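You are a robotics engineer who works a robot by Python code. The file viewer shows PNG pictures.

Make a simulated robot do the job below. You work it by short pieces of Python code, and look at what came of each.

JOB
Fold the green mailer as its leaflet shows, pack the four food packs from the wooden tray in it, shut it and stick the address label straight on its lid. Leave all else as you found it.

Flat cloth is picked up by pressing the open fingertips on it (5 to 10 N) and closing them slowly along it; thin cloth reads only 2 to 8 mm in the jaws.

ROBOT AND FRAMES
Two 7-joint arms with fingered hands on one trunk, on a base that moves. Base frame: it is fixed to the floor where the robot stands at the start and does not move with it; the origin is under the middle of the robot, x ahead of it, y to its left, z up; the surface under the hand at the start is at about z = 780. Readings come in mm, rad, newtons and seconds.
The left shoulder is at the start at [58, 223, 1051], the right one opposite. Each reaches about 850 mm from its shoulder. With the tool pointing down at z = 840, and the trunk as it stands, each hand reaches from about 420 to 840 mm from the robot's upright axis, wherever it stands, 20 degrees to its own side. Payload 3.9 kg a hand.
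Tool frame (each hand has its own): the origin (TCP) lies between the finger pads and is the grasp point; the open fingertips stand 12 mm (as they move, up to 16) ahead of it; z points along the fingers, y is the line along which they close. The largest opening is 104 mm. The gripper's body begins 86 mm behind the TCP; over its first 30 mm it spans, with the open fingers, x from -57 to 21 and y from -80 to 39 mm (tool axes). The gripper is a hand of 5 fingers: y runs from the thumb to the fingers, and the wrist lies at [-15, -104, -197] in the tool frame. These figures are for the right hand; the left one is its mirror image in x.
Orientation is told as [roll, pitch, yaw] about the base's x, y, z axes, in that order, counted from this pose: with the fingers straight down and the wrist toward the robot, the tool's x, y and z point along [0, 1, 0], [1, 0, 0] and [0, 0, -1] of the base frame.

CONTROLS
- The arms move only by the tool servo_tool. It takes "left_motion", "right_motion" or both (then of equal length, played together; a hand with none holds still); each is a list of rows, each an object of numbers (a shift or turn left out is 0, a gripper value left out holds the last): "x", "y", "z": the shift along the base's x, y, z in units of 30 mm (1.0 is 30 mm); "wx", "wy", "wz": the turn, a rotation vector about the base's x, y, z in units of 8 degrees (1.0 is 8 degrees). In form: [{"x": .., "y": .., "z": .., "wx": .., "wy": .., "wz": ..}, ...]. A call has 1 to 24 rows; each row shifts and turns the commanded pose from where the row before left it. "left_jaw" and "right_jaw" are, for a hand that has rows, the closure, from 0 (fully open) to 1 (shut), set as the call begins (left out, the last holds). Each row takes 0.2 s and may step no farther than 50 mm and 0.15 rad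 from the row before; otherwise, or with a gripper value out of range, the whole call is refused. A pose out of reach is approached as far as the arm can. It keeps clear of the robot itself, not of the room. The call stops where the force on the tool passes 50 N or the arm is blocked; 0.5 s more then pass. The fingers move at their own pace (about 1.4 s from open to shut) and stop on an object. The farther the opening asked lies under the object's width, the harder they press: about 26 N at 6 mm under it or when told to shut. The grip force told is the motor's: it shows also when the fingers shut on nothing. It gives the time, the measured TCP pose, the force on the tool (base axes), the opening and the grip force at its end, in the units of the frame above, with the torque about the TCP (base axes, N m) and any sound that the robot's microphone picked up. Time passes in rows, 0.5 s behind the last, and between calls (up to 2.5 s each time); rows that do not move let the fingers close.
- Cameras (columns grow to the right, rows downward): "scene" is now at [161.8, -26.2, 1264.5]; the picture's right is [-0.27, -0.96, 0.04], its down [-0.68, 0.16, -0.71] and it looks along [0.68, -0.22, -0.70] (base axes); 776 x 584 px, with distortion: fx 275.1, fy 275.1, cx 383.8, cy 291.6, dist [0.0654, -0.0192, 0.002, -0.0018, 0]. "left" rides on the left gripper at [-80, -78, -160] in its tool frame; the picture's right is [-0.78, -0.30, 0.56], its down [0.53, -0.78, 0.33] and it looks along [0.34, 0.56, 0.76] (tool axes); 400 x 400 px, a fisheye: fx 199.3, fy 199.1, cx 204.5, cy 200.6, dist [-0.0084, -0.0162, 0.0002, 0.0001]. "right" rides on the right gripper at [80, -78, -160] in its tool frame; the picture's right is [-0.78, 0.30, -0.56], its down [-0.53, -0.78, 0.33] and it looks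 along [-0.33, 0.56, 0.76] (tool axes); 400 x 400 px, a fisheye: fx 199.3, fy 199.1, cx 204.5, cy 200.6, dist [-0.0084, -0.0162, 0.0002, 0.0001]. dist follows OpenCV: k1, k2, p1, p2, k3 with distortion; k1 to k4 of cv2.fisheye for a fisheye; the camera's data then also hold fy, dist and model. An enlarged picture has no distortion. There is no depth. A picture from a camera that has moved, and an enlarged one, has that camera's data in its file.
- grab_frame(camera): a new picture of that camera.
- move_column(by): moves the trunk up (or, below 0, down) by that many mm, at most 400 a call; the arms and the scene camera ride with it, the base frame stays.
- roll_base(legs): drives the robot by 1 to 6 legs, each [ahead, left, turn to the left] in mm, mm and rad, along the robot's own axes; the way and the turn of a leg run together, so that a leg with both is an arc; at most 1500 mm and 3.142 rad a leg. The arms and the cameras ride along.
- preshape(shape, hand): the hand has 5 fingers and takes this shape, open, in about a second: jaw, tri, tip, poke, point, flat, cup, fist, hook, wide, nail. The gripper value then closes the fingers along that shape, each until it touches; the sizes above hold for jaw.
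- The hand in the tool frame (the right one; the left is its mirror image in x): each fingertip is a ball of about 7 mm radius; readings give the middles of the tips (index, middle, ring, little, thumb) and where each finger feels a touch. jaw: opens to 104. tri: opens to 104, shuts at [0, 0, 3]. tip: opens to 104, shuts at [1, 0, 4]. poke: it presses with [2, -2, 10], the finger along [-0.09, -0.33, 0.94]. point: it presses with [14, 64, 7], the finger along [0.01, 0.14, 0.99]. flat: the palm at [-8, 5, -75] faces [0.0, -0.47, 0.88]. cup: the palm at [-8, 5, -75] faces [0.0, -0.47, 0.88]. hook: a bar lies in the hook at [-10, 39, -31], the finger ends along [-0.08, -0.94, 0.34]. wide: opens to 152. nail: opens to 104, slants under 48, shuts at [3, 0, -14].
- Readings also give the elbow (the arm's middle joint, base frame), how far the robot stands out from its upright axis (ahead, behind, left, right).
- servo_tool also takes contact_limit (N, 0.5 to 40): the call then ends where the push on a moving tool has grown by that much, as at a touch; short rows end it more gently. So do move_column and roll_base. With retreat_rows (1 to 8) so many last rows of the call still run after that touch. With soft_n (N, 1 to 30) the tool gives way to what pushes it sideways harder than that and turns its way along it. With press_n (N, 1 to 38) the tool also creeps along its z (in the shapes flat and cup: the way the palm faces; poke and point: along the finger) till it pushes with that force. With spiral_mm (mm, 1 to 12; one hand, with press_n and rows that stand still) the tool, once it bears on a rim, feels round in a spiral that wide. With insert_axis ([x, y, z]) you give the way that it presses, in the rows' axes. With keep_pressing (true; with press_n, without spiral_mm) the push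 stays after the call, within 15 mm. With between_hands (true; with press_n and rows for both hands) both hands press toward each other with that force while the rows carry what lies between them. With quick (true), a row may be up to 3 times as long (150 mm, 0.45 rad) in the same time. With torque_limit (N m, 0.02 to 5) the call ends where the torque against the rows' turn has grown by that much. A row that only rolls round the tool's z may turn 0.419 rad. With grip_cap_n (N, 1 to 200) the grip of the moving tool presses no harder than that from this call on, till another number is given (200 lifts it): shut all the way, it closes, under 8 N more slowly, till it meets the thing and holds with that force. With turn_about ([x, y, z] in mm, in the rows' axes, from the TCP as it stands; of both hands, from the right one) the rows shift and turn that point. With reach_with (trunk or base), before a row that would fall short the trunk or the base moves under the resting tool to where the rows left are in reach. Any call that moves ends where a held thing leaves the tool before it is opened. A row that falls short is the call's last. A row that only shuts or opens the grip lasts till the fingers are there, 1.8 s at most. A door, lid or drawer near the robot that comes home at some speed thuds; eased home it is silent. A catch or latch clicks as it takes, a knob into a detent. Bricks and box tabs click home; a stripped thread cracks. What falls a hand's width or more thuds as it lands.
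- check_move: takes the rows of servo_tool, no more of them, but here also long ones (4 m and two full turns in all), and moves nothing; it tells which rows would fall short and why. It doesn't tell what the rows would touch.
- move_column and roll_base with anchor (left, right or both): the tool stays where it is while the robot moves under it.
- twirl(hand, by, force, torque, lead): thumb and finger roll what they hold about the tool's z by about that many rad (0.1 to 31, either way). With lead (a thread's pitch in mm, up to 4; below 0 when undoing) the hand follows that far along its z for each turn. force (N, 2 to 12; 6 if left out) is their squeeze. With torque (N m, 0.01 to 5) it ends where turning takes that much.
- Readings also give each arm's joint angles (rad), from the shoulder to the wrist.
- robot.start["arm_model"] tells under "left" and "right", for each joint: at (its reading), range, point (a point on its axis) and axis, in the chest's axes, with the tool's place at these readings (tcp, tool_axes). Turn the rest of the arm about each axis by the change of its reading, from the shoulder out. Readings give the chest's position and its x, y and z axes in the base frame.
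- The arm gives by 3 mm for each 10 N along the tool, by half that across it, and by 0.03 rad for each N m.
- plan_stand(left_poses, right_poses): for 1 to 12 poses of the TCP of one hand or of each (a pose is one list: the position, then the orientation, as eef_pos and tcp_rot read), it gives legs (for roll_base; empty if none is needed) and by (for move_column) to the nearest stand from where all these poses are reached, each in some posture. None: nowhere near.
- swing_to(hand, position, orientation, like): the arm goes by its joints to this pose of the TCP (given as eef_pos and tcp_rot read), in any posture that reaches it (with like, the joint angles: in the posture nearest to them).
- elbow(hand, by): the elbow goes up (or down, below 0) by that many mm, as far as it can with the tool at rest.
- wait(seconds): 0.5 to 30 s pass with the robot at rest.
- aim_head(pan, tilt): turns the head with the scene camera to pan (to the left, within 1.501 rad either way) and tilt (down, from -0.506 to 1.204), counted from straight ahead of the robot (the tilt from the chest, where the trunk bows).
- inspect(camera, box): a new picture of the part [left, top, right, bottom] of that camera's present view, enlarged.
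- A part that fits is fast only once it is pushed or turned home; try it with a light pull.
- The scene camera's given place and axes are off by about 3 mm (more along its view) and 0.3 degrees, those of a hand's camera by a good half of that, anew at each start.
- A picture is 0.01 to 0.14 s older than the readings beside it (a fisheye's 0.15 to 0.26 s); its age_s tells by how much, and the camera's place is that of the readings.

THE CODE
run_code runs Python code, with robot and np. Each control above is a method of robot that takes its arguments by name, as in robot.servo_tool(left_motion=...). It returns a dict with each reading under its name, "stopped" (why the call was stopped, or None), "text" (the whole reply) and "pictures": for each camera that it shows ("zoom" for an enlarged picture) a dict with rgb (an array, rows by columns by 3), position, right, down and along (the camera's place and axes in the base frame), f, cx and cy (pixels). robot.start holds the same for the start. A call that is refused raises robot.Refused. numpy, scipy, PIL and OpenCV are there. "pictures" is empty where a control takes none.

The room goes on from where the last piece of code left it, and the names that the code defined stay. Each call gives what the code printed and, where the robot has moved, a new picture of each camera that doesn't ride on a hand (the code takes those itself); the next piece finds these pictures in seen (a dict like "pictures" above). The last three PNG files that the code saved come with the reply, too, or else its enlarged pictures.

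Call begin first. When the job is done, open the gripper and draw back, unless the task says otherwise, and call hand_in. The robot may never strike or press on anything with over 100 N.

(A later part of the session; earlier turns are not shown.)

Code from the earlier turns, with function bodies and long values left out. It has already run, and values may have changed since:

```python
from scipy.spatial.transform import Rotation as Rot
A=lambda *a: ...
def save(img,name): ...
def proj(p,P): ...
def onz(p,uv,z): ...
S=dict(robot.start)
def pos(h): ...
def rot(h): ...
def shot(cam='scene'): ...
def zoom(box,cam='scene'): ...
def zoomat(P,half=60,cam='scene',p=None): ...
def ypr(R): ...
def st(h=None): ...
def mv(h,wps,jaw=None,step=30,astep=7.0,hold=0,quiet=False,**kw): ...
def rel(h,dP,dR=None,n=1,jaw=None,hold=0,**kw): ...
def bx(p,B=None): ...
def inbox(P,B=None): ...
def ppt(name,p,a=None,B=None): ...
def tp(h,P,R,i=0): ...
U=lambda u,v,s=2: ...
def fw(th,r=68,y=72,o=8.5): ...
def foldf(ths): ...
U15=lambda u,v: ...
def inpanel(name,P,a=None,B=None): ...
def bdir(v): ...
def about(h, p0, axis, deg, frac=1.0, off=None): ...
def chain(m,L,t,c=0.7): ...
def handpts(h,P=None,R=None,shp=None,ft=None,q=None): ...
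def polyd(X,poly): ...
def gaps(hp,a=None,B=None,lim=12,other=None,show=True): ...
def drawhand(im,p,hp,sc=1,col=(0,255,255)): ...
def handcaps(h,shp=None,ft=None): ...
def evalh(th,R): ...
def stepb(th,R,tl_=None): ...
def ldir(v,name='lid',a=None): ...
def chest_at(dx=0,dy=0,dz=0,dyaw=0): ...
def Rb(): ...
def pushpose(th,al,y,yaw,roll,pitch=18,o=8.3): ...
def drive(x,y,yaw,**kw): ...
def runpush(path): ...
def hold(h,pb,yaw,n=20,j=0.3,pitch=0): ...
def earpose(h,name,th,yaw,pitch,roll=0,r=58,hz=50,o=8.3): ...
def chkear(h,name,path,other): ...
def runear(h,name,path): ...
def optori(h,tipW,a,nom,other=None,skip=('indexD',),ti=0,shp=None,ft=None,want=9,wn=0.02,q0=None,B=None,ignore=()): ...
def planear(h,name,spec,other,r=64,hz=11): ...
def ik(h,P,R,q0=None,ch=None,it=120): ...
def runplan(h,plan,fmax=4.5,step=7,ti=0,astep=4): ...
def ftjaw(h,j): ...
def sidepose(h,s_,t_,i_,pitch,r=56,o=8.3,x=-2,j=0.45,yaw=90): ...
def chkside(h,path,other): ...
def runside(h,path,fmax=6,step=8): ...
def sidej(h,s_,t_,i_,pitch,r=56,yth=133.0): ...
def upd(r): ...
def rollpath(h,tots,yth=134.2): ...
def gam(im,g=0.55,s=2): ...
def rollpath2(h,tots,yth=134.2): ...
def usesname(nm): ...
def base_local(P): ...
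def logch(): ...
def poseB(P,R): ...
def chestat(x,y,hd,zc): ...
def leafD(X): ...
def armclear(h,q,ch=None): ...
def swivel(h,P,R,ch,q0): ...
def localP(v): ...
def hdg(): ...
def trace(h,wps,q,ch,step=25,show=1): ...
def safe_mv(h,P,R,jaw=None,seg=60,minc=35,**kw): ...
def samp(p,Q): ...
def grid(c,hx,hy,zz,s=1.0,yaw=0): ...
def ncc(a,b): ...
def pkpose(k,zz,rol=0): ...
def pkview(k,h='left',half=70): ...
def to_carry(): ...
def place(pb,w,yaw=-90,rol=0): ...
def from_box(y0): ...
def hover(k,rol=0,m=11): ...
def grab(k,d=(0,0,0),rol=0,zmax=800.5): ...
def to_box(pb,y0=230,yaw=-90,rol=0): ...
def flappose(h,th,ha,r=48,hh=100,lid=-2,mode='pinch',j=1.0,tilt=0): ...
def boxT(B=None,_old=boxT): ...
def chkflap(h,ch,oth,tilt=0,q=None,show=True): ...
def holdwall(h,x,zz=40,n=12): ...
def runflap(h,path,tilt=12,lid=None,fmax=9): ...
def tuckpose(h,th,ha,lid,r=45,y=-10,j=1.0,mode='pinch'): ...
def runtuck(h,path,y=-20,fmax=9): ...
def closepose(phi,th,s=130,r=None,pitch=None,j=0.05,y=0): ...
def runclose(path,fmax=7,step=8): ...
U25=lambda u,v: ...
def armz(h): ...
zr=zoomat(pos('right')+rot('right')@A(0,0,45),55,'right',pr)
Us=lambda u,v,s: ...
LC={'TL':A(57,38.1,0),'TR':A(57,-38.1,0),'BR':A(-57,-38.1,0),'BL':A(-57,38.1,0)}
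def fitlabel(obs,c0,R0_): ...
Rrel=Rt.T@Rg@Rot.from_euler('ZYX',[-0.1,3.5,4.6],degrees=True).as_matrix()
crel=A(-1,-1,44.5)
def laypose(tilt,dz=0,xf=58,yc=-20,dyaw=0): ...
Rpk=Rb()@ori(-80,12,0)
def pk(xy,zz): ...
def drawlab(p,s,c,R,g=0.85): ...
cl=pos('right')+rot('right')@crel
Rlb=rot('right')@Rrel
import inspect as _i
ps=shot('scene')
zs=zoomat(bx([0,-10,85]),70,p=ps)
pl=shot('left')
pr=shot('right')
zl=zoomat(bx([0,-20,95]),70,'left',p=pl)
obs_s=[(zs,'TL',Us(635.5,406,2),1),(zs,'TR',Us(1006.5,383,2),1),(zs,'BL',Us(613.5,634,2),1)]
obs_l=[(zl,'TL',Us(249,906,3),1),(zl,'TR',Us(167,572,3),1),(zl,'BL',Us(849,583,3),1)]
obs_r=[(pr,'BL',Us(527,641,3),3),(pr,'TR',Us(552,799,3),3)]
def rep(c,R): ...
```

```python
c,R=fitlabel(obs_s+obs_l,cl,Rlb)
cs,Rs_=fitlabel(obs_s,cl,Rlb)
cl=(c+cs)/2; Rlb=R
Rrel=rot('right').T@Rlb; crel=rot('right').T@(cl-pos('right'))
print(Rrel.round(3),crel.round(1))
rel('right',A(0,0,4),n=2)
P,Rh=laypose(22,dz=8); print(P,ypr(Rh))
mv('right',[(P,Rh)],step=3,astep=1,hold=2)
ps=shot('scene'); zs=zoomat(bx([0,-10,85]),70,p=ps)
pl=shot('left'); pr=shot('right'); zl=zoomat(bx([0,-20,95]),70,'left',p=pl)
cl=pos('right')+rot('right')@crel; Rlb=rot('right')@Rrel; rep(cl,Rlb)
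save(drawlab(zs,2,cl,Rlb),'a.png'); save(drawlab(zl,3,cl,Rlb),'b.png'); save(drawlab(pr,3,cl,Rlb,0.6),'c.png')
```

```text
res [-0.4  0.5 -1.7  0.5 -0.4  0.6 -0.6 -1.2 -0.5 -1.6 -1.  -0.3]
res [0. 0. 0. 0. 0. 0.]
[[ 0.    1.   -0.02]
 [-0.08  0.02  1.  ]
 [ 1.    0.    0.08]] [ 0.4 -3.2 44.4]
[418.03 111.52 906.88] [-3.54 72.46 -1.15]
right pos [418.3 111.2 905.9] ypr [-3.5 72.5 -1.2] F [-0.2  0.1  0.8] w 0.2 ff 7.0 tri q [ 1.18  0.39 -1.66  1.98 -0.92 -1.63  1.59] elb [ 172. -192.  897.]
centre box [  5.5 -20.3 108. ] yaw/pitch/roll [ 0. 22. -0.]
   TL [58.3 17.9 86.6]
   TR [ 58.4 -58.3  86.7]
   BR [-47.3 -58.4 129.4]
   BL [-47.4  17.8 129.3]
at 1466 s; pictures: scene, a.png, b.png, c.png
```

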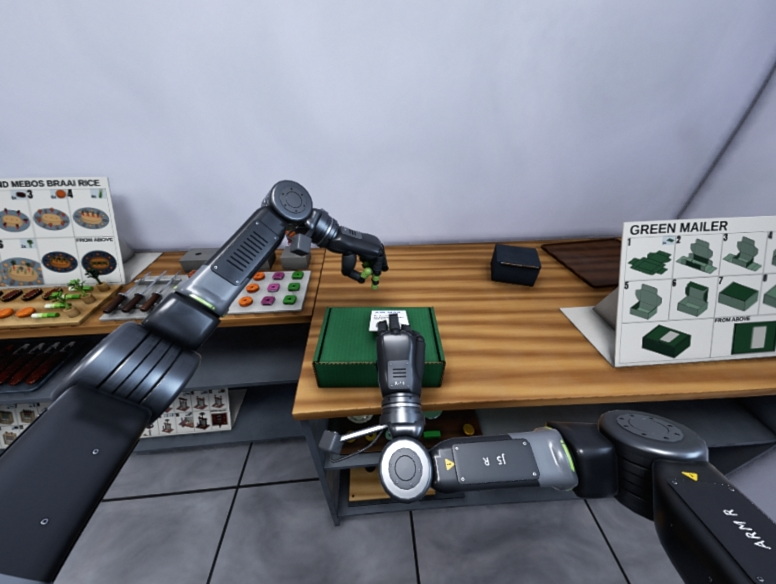

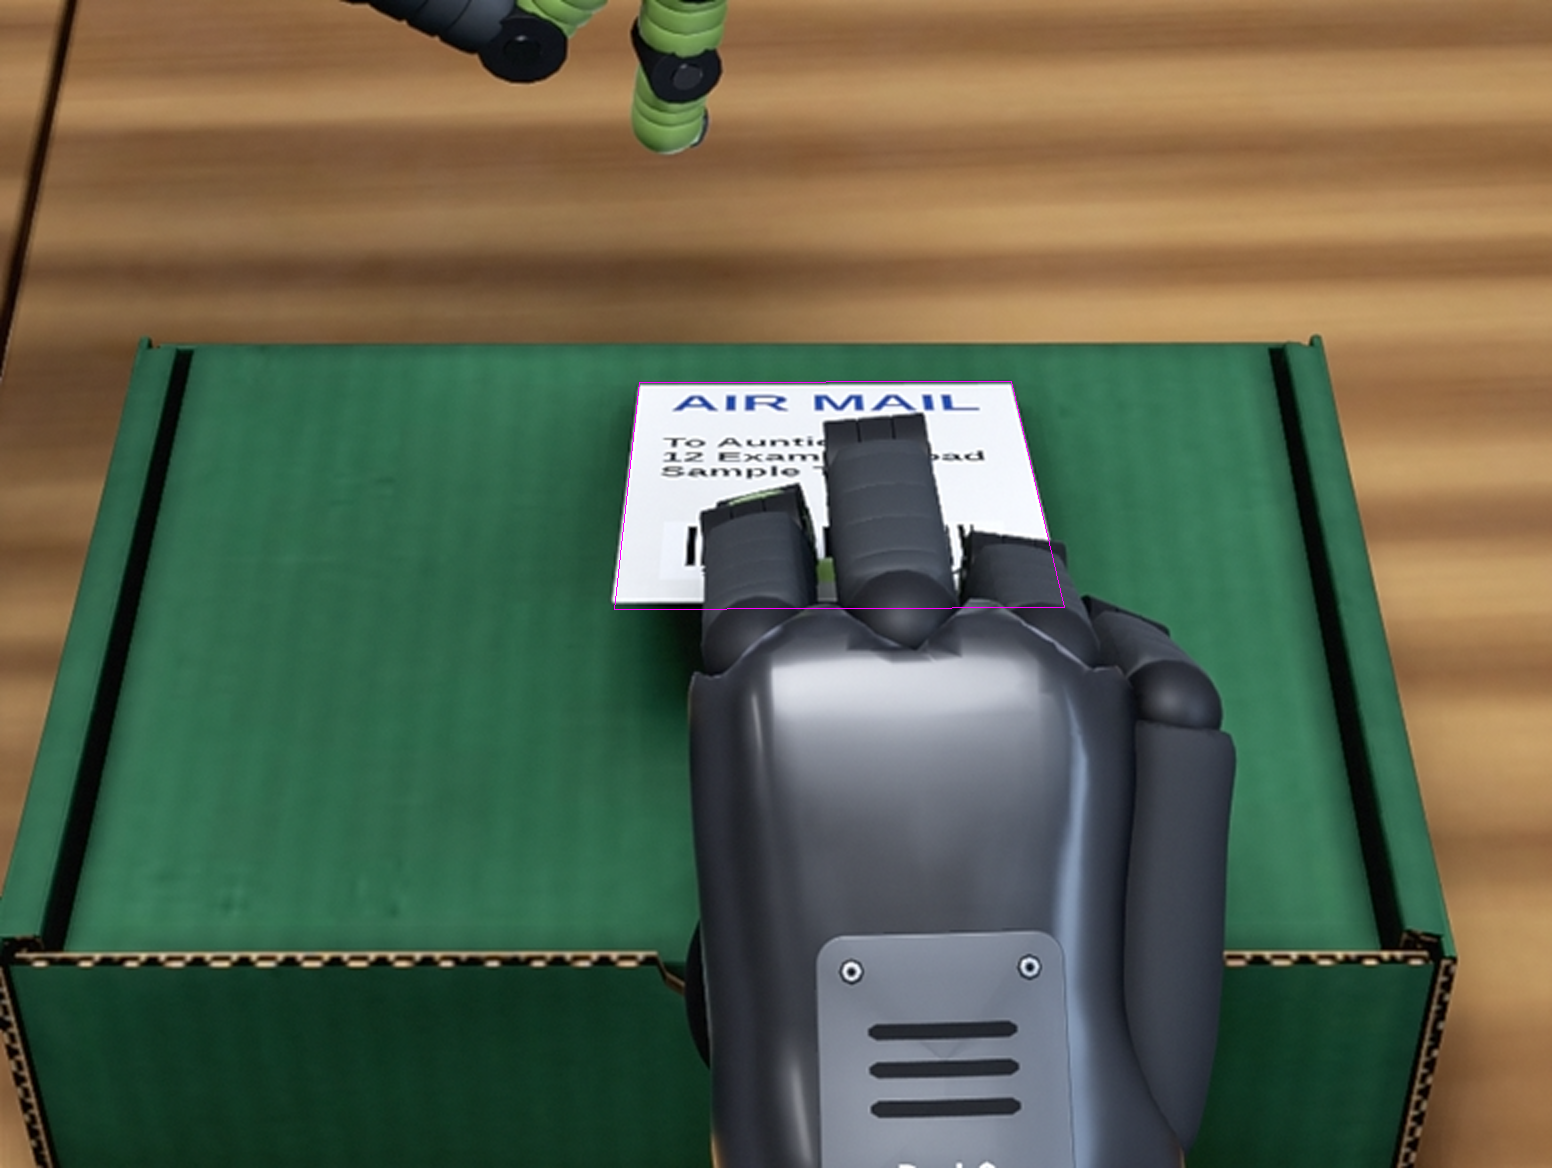

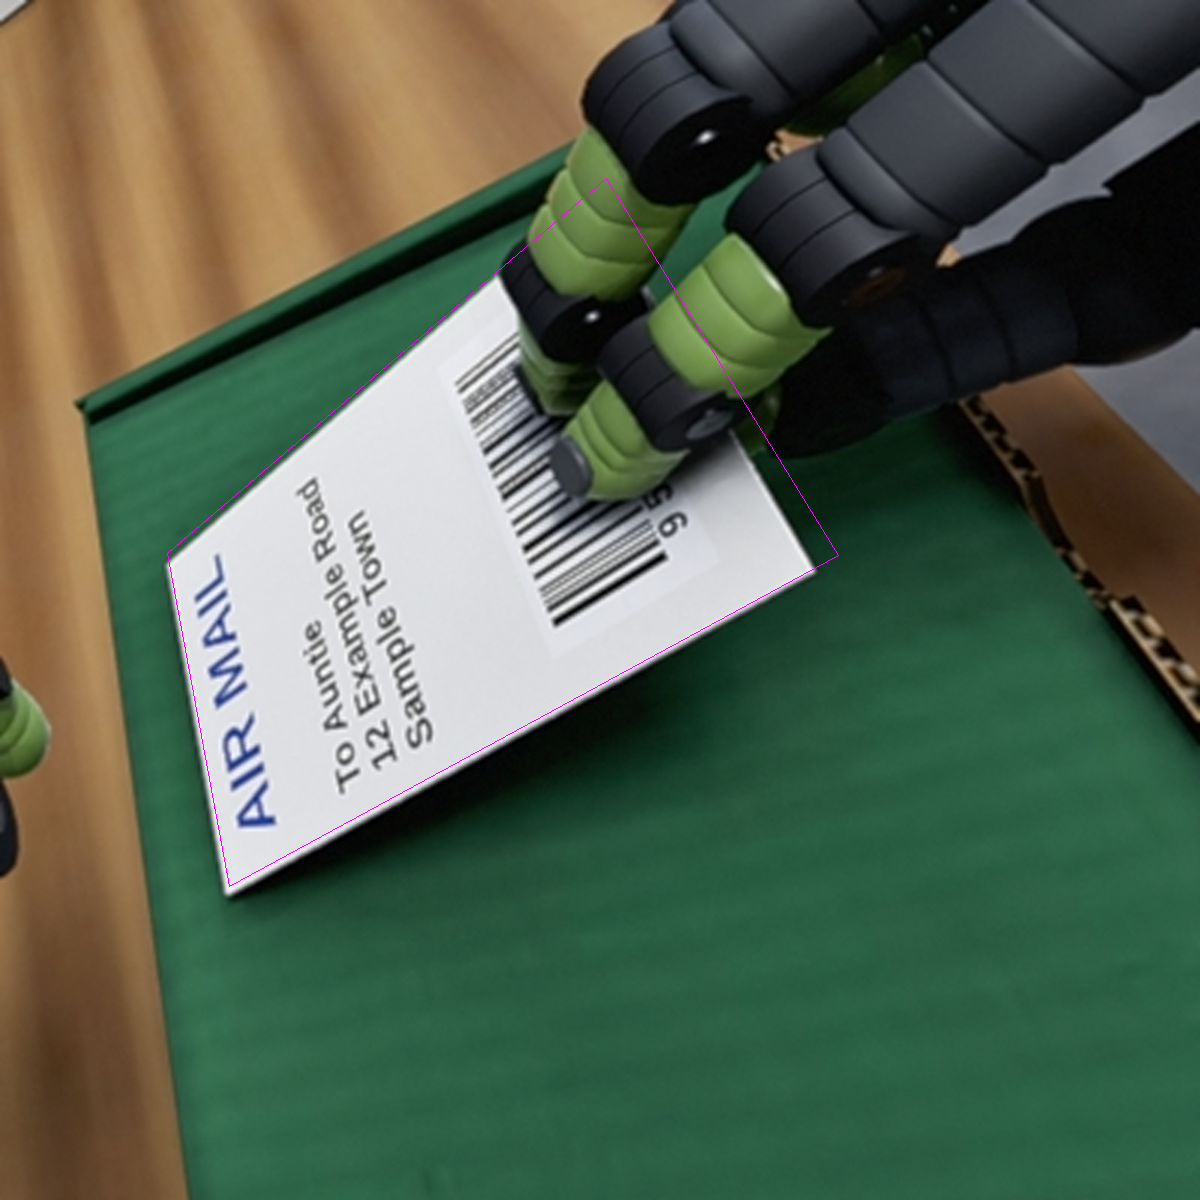

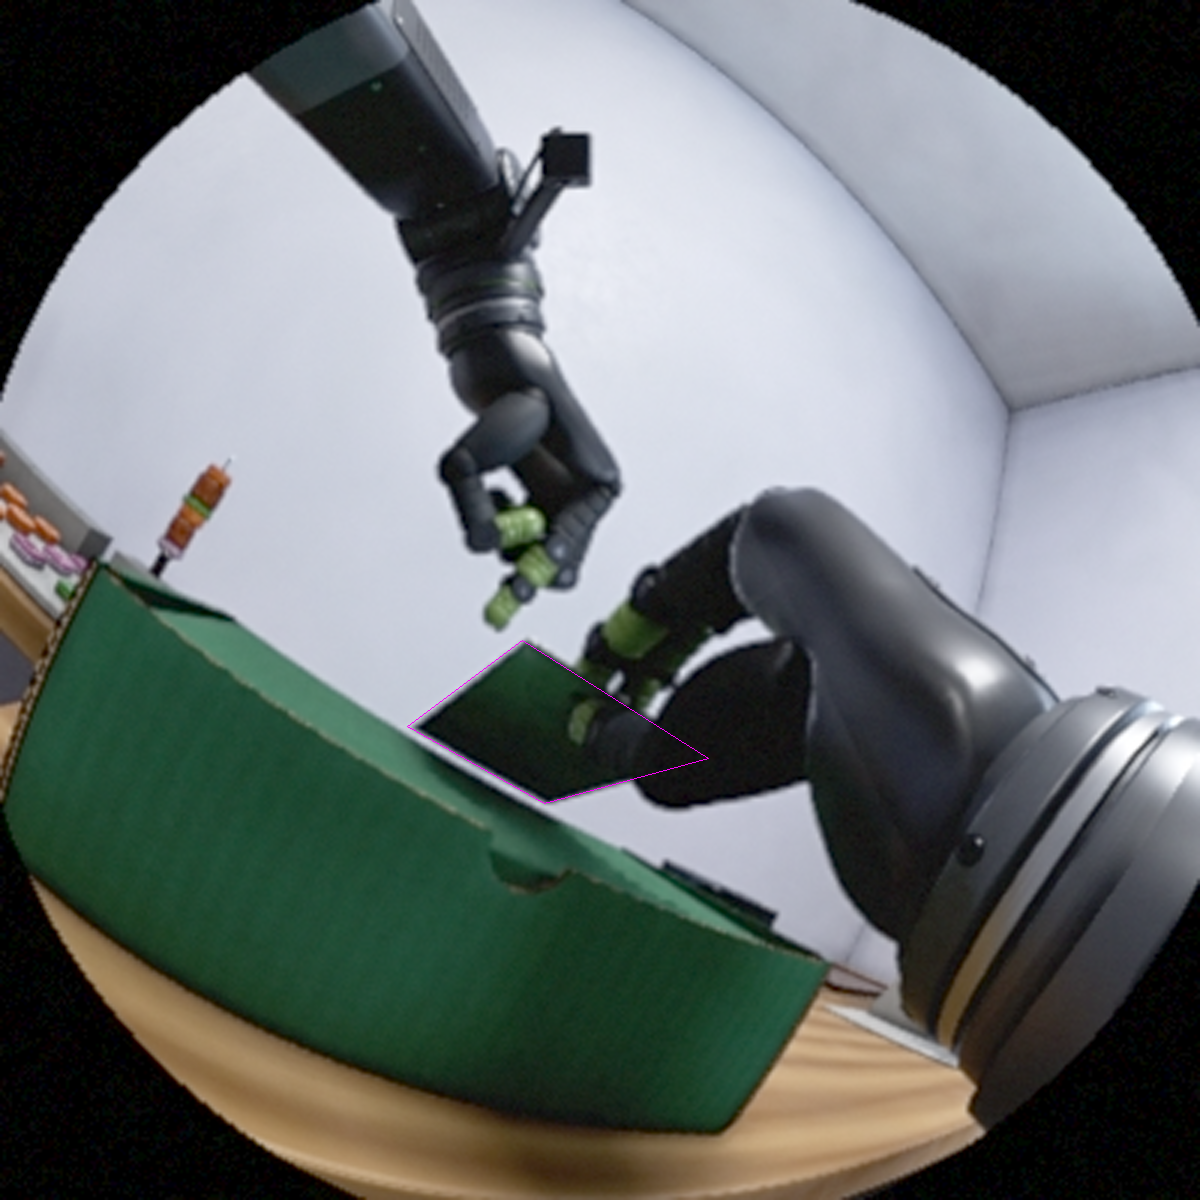

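```python
robot.aim_head(pan=-0.55,tilt=0.45)
p=shot('scene'); save(gam(p['rgb'],0.9,1),'a.png')
uv=proj(p,[A(490,-480,920)])[0]; print(uv)
z1=zoom([uv[0]-130,uv[1]-98,uv[0]+130,uv[1]+98],'scene'); save(gam(z1['rgb'],0.85,2),'b.png')
```

```text
[444.2  267.69]
at 1467 s; pictures: scene, a.png, b.png
```

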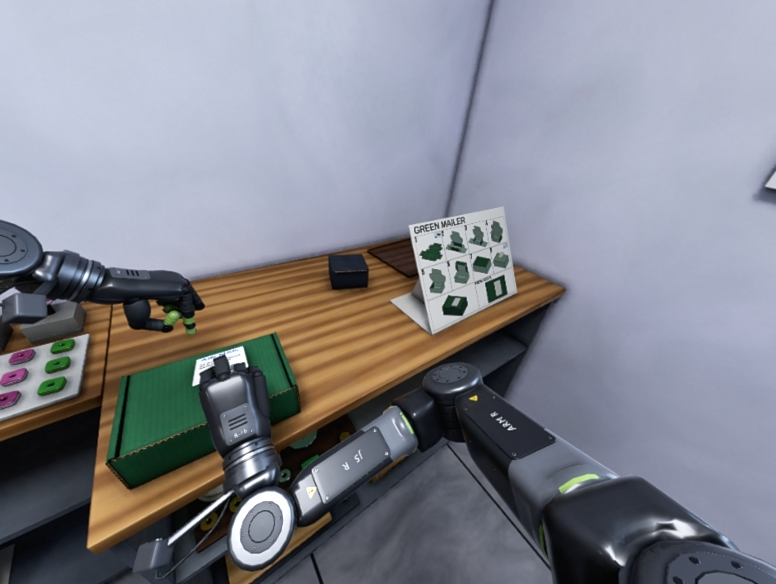

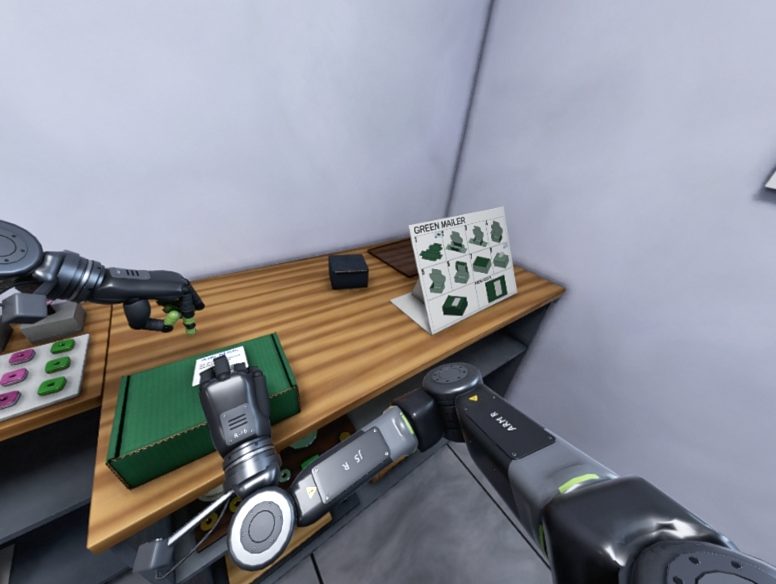

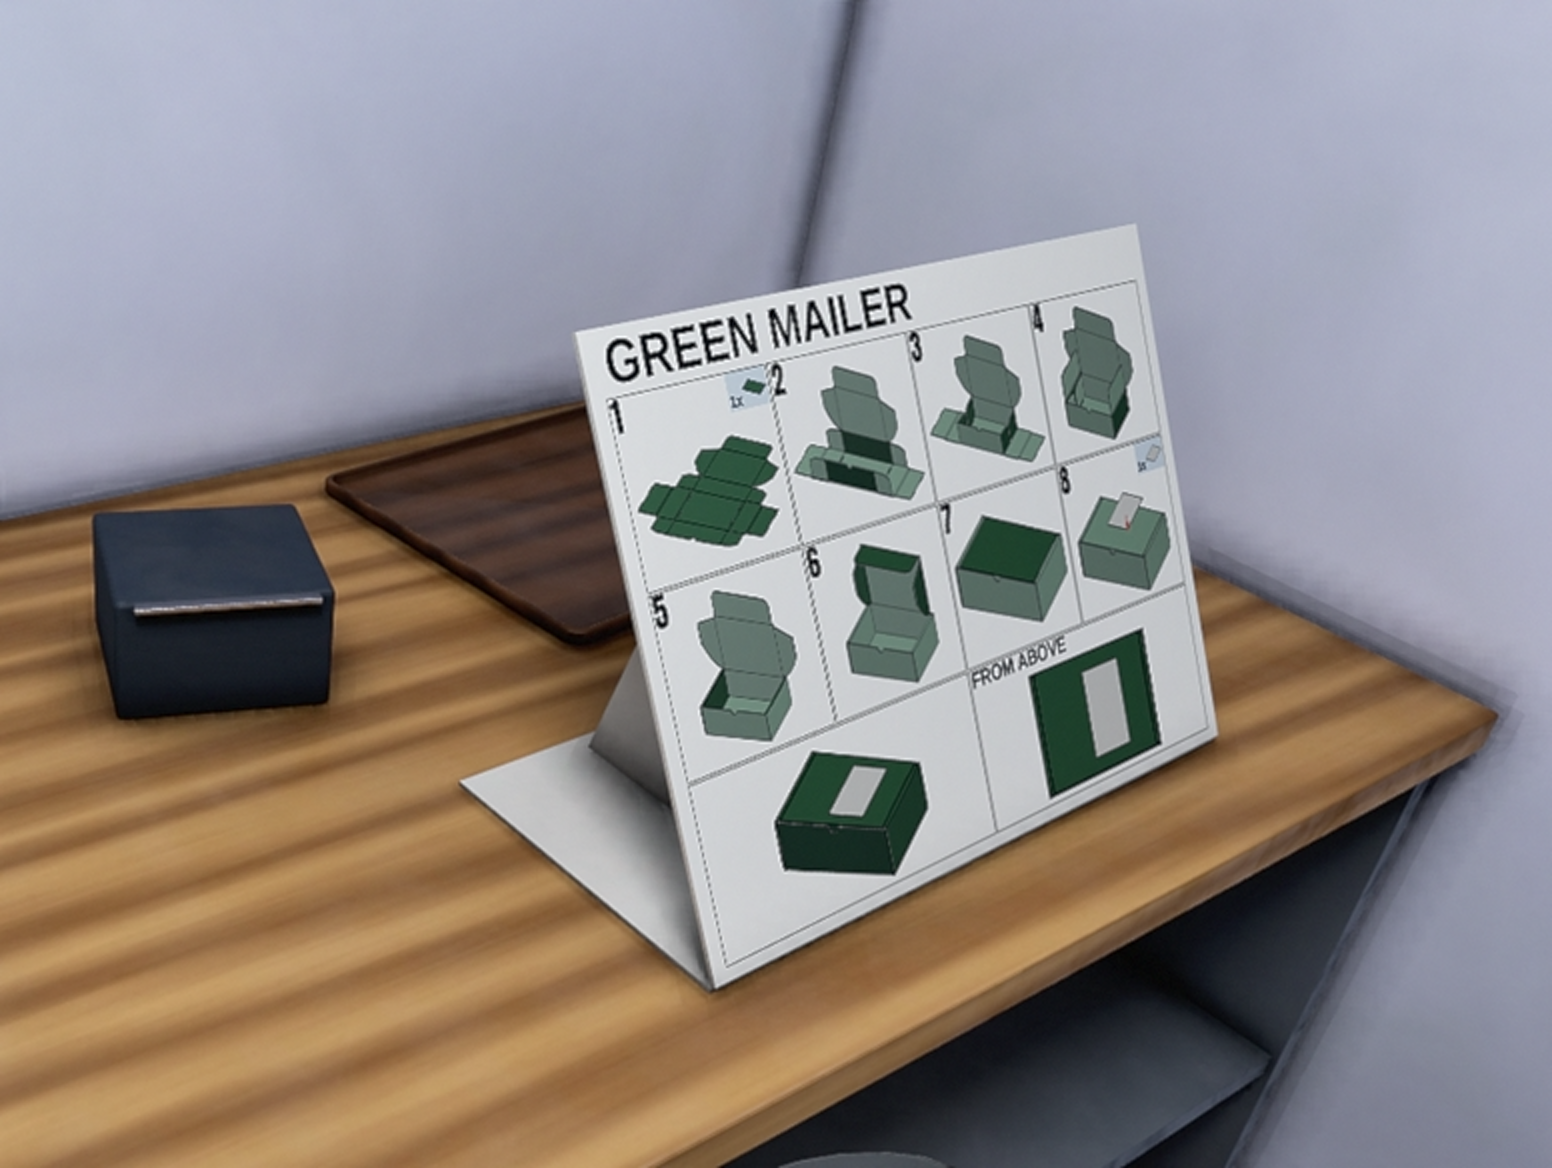

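```python
robot.aim_head(pan=0,tilt=0.5)
mv('left',[(pk((47,-20),120),Rpk)],step=12,hold=1)
rel('right',A(0,0,-5.5),n=4,hold=2); st('right')
def look3():
    global ps,zs,pl,pr,zl,zr,cl,Rlb
    ps=shot('scene'); zs=zoomat(bx([0,-10,85]),70,p=ps)
    pl=shot('left'); pr=shot('right'); zl=zoomat(bx([10,-20,90]),75,'left',p=pl); zr=zoomat(bx([30,-20,90]),50,'right',p=pr)
    cl=pos('right')+rot('right')@crel; Rlb=rot('right')@Rrel
look3(); rep(cl,Rlb)
save(drawlab(zs,2,cl,Rlb),'a.png'); save(gam(zl['rgb'],0.8,3),'b.png'); save(gam(zr['rgb'],0.6,3),'c.png')
```

```text
left pos [504.3 108.3 905.5] ypr [-84.   11.9   0. ] F [-0.5 -0.1  0.5] w 0.1 ff 0.1 poke q [ 1.44  0.24 -0.89  1.05  1.58 -1.3  -0.76] elb [266. 420. 986.]
right pos [418.3 112.6 900.8] ypr [-3.6 72.4 -1.2] F [ 0.2 -0.1  0.4] w 0.2 ff 7.2 tri q [ 1.17  0.39 -1.66  1.96 -0.94 -1.62  1.6 ] elb [ 173. -191.  892.]
centre box [  5.4 -18.9 102.8] yaw/pitch/roll [-0.1 22.1 -0. ]
   TL [58.2 19.1 81.4]
   TR [ 58.2 -57.1  81.4]
   BR [-47.5 -56.9 124.3]
   BL [-47.4  19.3 124.2]
at 1471 s; pictures: scene, a.png, b.png, c.png
```

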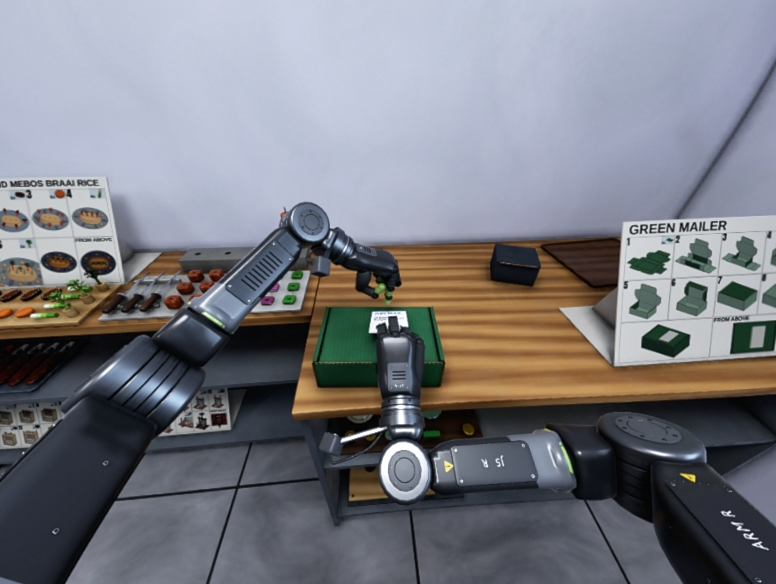

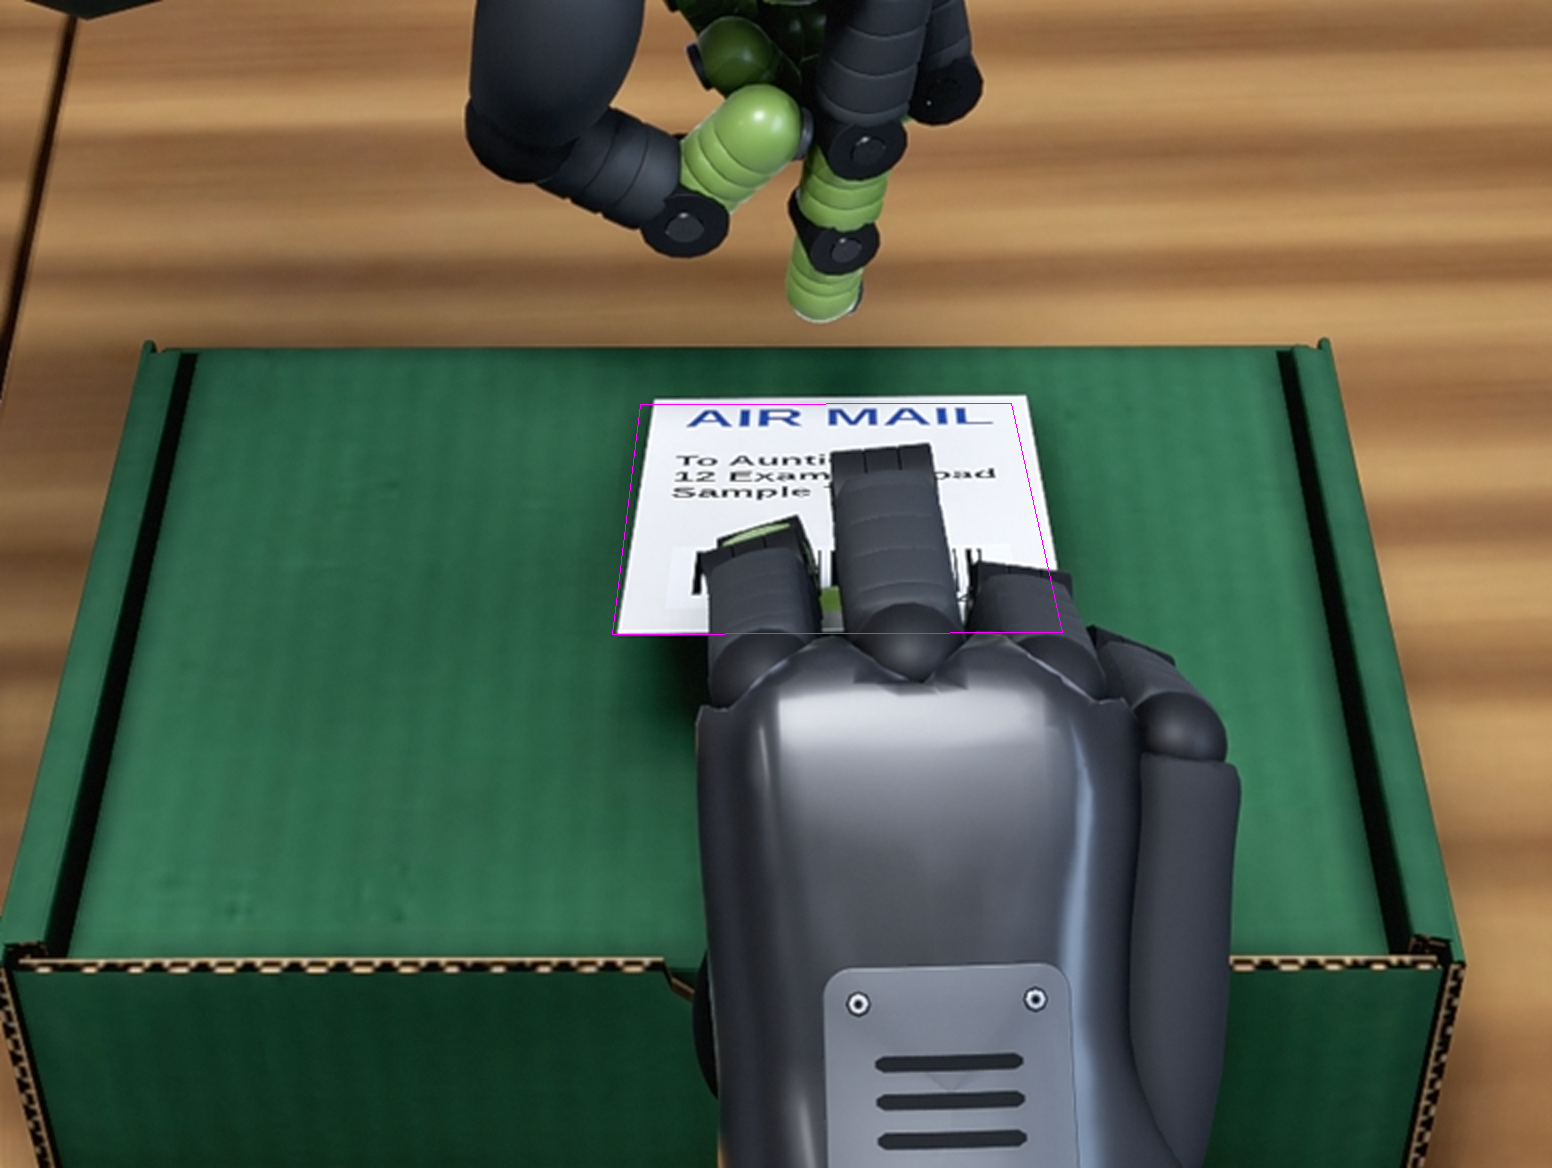

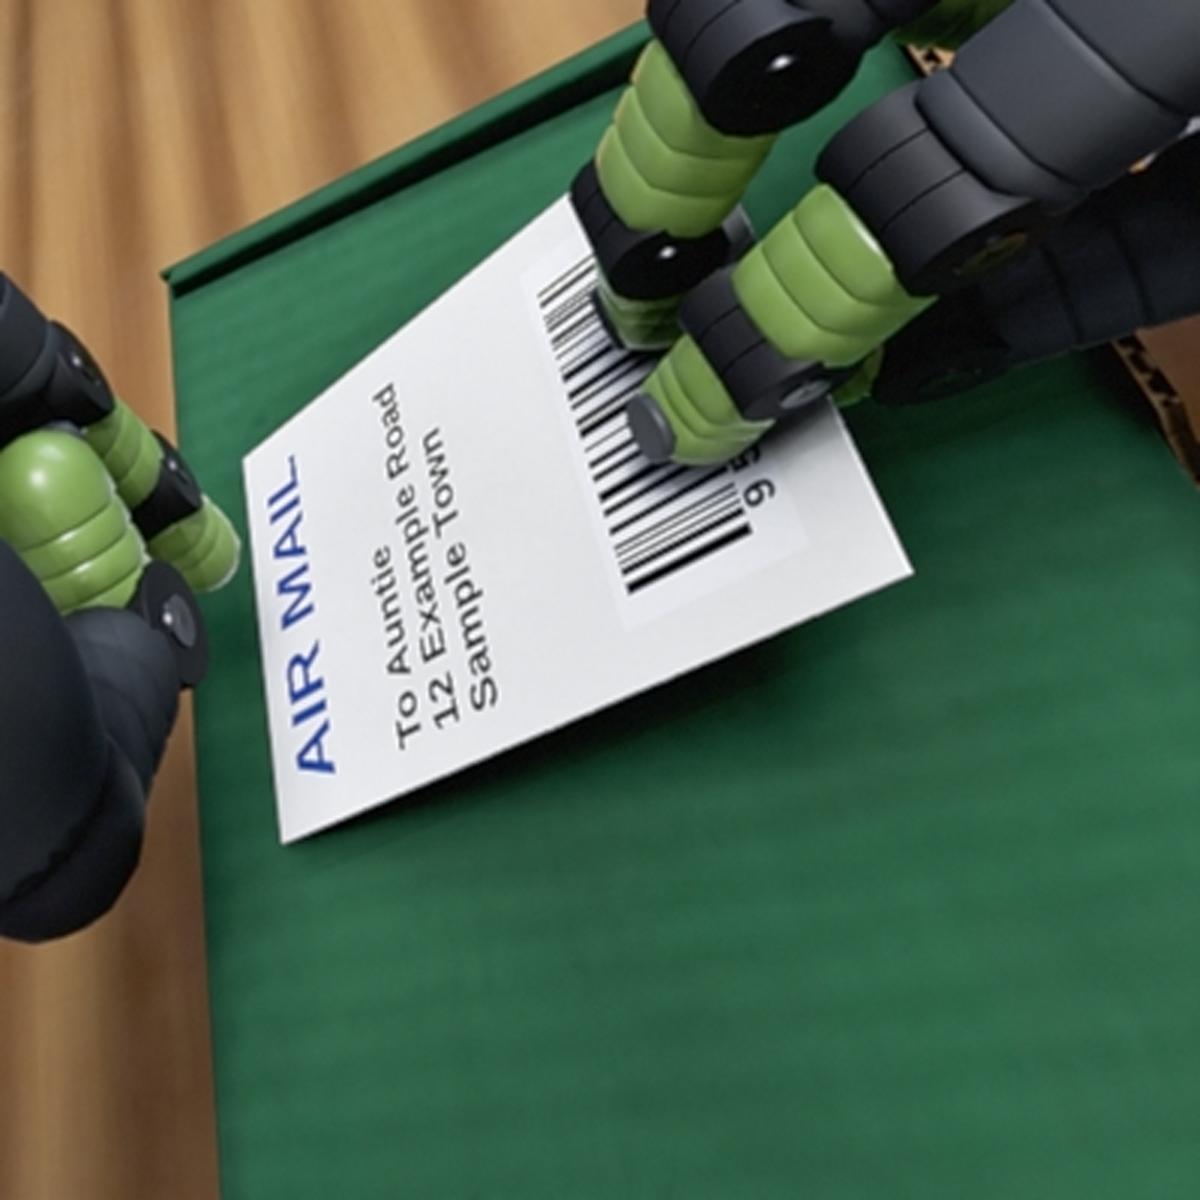

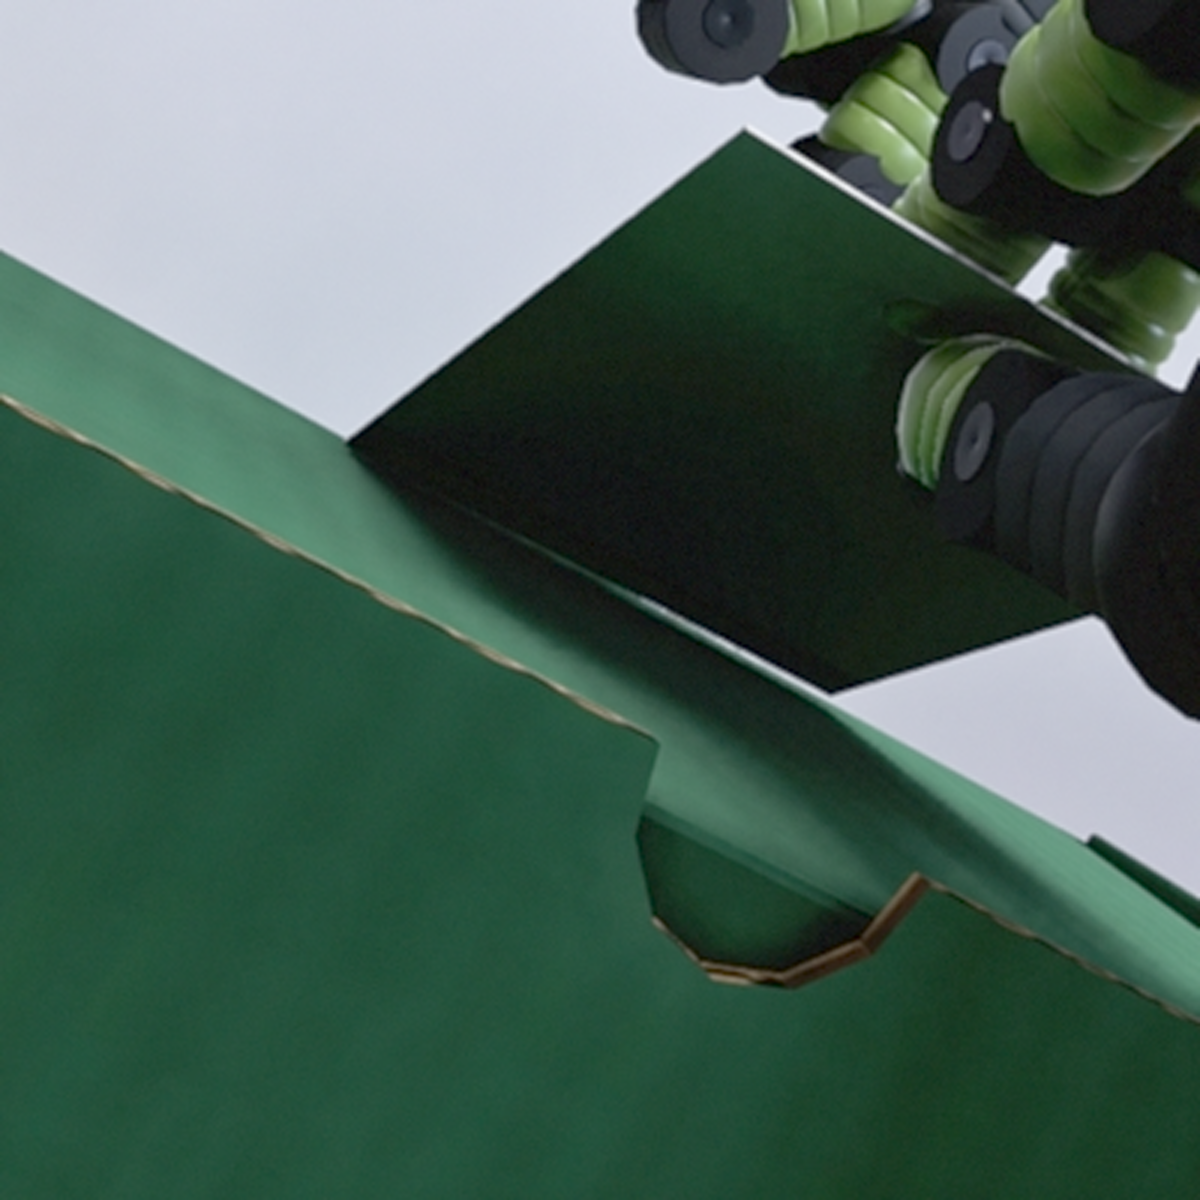

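```python
obs_s=[(zs,'TL',Us(653,397,2),1),(zs,'TR',Us(1027,394.5,2),1),(zs,'BL',Us(616,632,2),1)]
obs_l=[(zl,'TL',Us(282,846,3),1),(zl,'TR',Us(243,457,3),1),(zl,'BL',Us(915,573,3),1)]
obs_r=[(zr,'TL',Us(347,442,3),1),(zr,'TR',Us(833,693,3),1),(zr,'BL',Us(745,128,3),1)]
for o in (obs_s,obs_l,obs_r,obs_s+obs_l,obs_s+obs_l+obs_r):
    c,R=fitlabel(o,cl,Rlb); rep(c,R)
zt=781.5+79.3
print('left-cam lid back edge / label far edge')
for uv in [(171,300),(218,1195),(282,846),(243,457)]:
    print(inbox(onz(zl,Us(*uv,3),zt)).round(1))
print('scene')
for uv in [(196,351),(1276,349),(653,397),(1027,394.5)]:
    print(inbox(onz(zs,Us(*uv,2),zt)).round(1))
print(S.get('right_touch'))
```

```text
res [ 0.  0.  0. -0. -0. -0.]
centre box [  2.5 -20.7 107. ] yaw/pitch/roll [-1.1 21.5 -1. ]
   TL [56.  16.3 85.5]
   TR [ 55.  -59.9  86.7]
   BR [-51.1 -57.8 128.6]
   BL [-50.   18.4 127.3]
res [-0.  0.  0. -0. -0. -0.]
centre box [  7.2 -18.2 101.6] yaw/pitch/roll [-1.5 22.4 -1.2]
   TL [60.6 18.5 79.1]
   TR [ 59.2 -57.7  80.6]
   BR [-46.1 -55.  124. ]
   BL [-44.8  21.2 122.5]
res [-0.  0. -0.  0.  0.  0.]
centre box [  8.8 -24.  102.2] yaw/pitch/roll [-1.7 21.7 -1.4]
   TL [62.5 12.5 80.2]
   TR [ 61.  -63.7  82. ]
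   BR [-44.9 -60.5 124.1]
   BL [-43.3  15.6 122.4]
res [-0.7  1.9 -3.1  1.5 -2.6  1.8 -2.4 -2.9 -2.1 -1.8 -1.9 -1.8]
centre box [  7.9 -19.8 100.8] yaw/pitch/roll [-1.5 21.3 -1.4]
   TL [61.7 16.9 79.3]
   TR [ 60.4 -59.3  81. ]
   BR [-45.8 -56.5 122.4]
   BL [-44.5  19.7 120.7]
res [ 2.7  1.9  0.8  2.   1.6  2.1 -2.  -6.8 -1.5 -4.9 -1.1 -8.1 -6.2 -3.3 -4.5 -1.8 -7.3 -2.9]
centre box [  6.9 -21.3 101.7] yaw/pitch/roll [-1.5 21.3 -1.2]
   TL [60.7 15.4 80.2]
   TR [ 59.3 -60.7  81.8]
   BR [-46.9 -58.  123.1]
   BL [-45.5  18.2 121.6]
left-cam lid back edge / label far edge
[  75.3 -109.9   79.3]
[77.9 65.  79.3]
[60.5 18.6 79.3]
[ 60.  -58.6  79.3]
scene
[ 77.9 113.4  79.3]
[  77.4 -114.3   79.3]
[62.9 16.7 79.3]
[ 63.3 -60.8  79.3]
[[9.0, -0.3, 3.3], [-8.6, -0.7, 3.1], None, None, [0.1, -1.4, 2.8]]
at 1471 s; pictures: none, as the robot has not moved
```

```python
c,R=fitlabel(obs_s+obs_l+obs_r,cl,Rlb)
R=Rb()@Rot.from_euler('ZYX',[-1.35,21.7,-1.2],degrees=True).as_matrix()
Rrel=rot('right').T@R; crel=rot('right').T@(c-pos('right'))
rel('right',A(0,0,2.5),n=3,hold=1); st('right')
P,Rh=laypose(21.7,dz=3.5,xf=59); print(P,ypr(Rh))
mv('right',[(P,Rh)],step=1.5,astep=0.6,hold=2)
look3(); rep(cl,Rlb)
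save(drawlab(zs,2,cl,Rlb),'a.png'); save(gam(zl['rgb'],0.8,3),'b.png'); save(gam(zr['rgb'],0.6,3),'c.png')
```

```text
res [ 2.7  1.9  0.8  2.   1.6  2.1 -2.  -6.8 -1.5 -4.9 -1.1 -8.1 -6.2 -3.3 -4.5 -1.8 -7.3 -2.9]
right pos [418.  112.5 904.2] ypr [-3.6 72.5 -1.2] F [0.1 0.1 0.3] w 0.2 ff 7.8 tri q [ 1.17  0.39 -1.66  1.97 -0.93 -1.62  1.6 ] elb [ 173. -191.  892.]
[417.5  112.94 903.33] [-2.68 72.43 -0.06]
right pos [417.2 112.  901.7] ypr [-2.6 72.8 -0.1] F [-0.4  1.   0. ] w 0.2 ff 6.8 tri q [ 1.16  0.4  -1.66  1.97 -0.94 -1.61  1.63] elb [ 173. -194.  894.]
centre box [  6.  -20.8 102.8] yaw/pitch/roll [ 0.1 21.3 -0. ]
   TL [59.  17.4 82.1]
   TR [ 59.2 -58.8  82.1]
   BR [-47.  -59.1 123.6]
   BL [-47.2  17.1 123.5]
at 1473 s; pictures: scene, a.png, b.png, c.png
```

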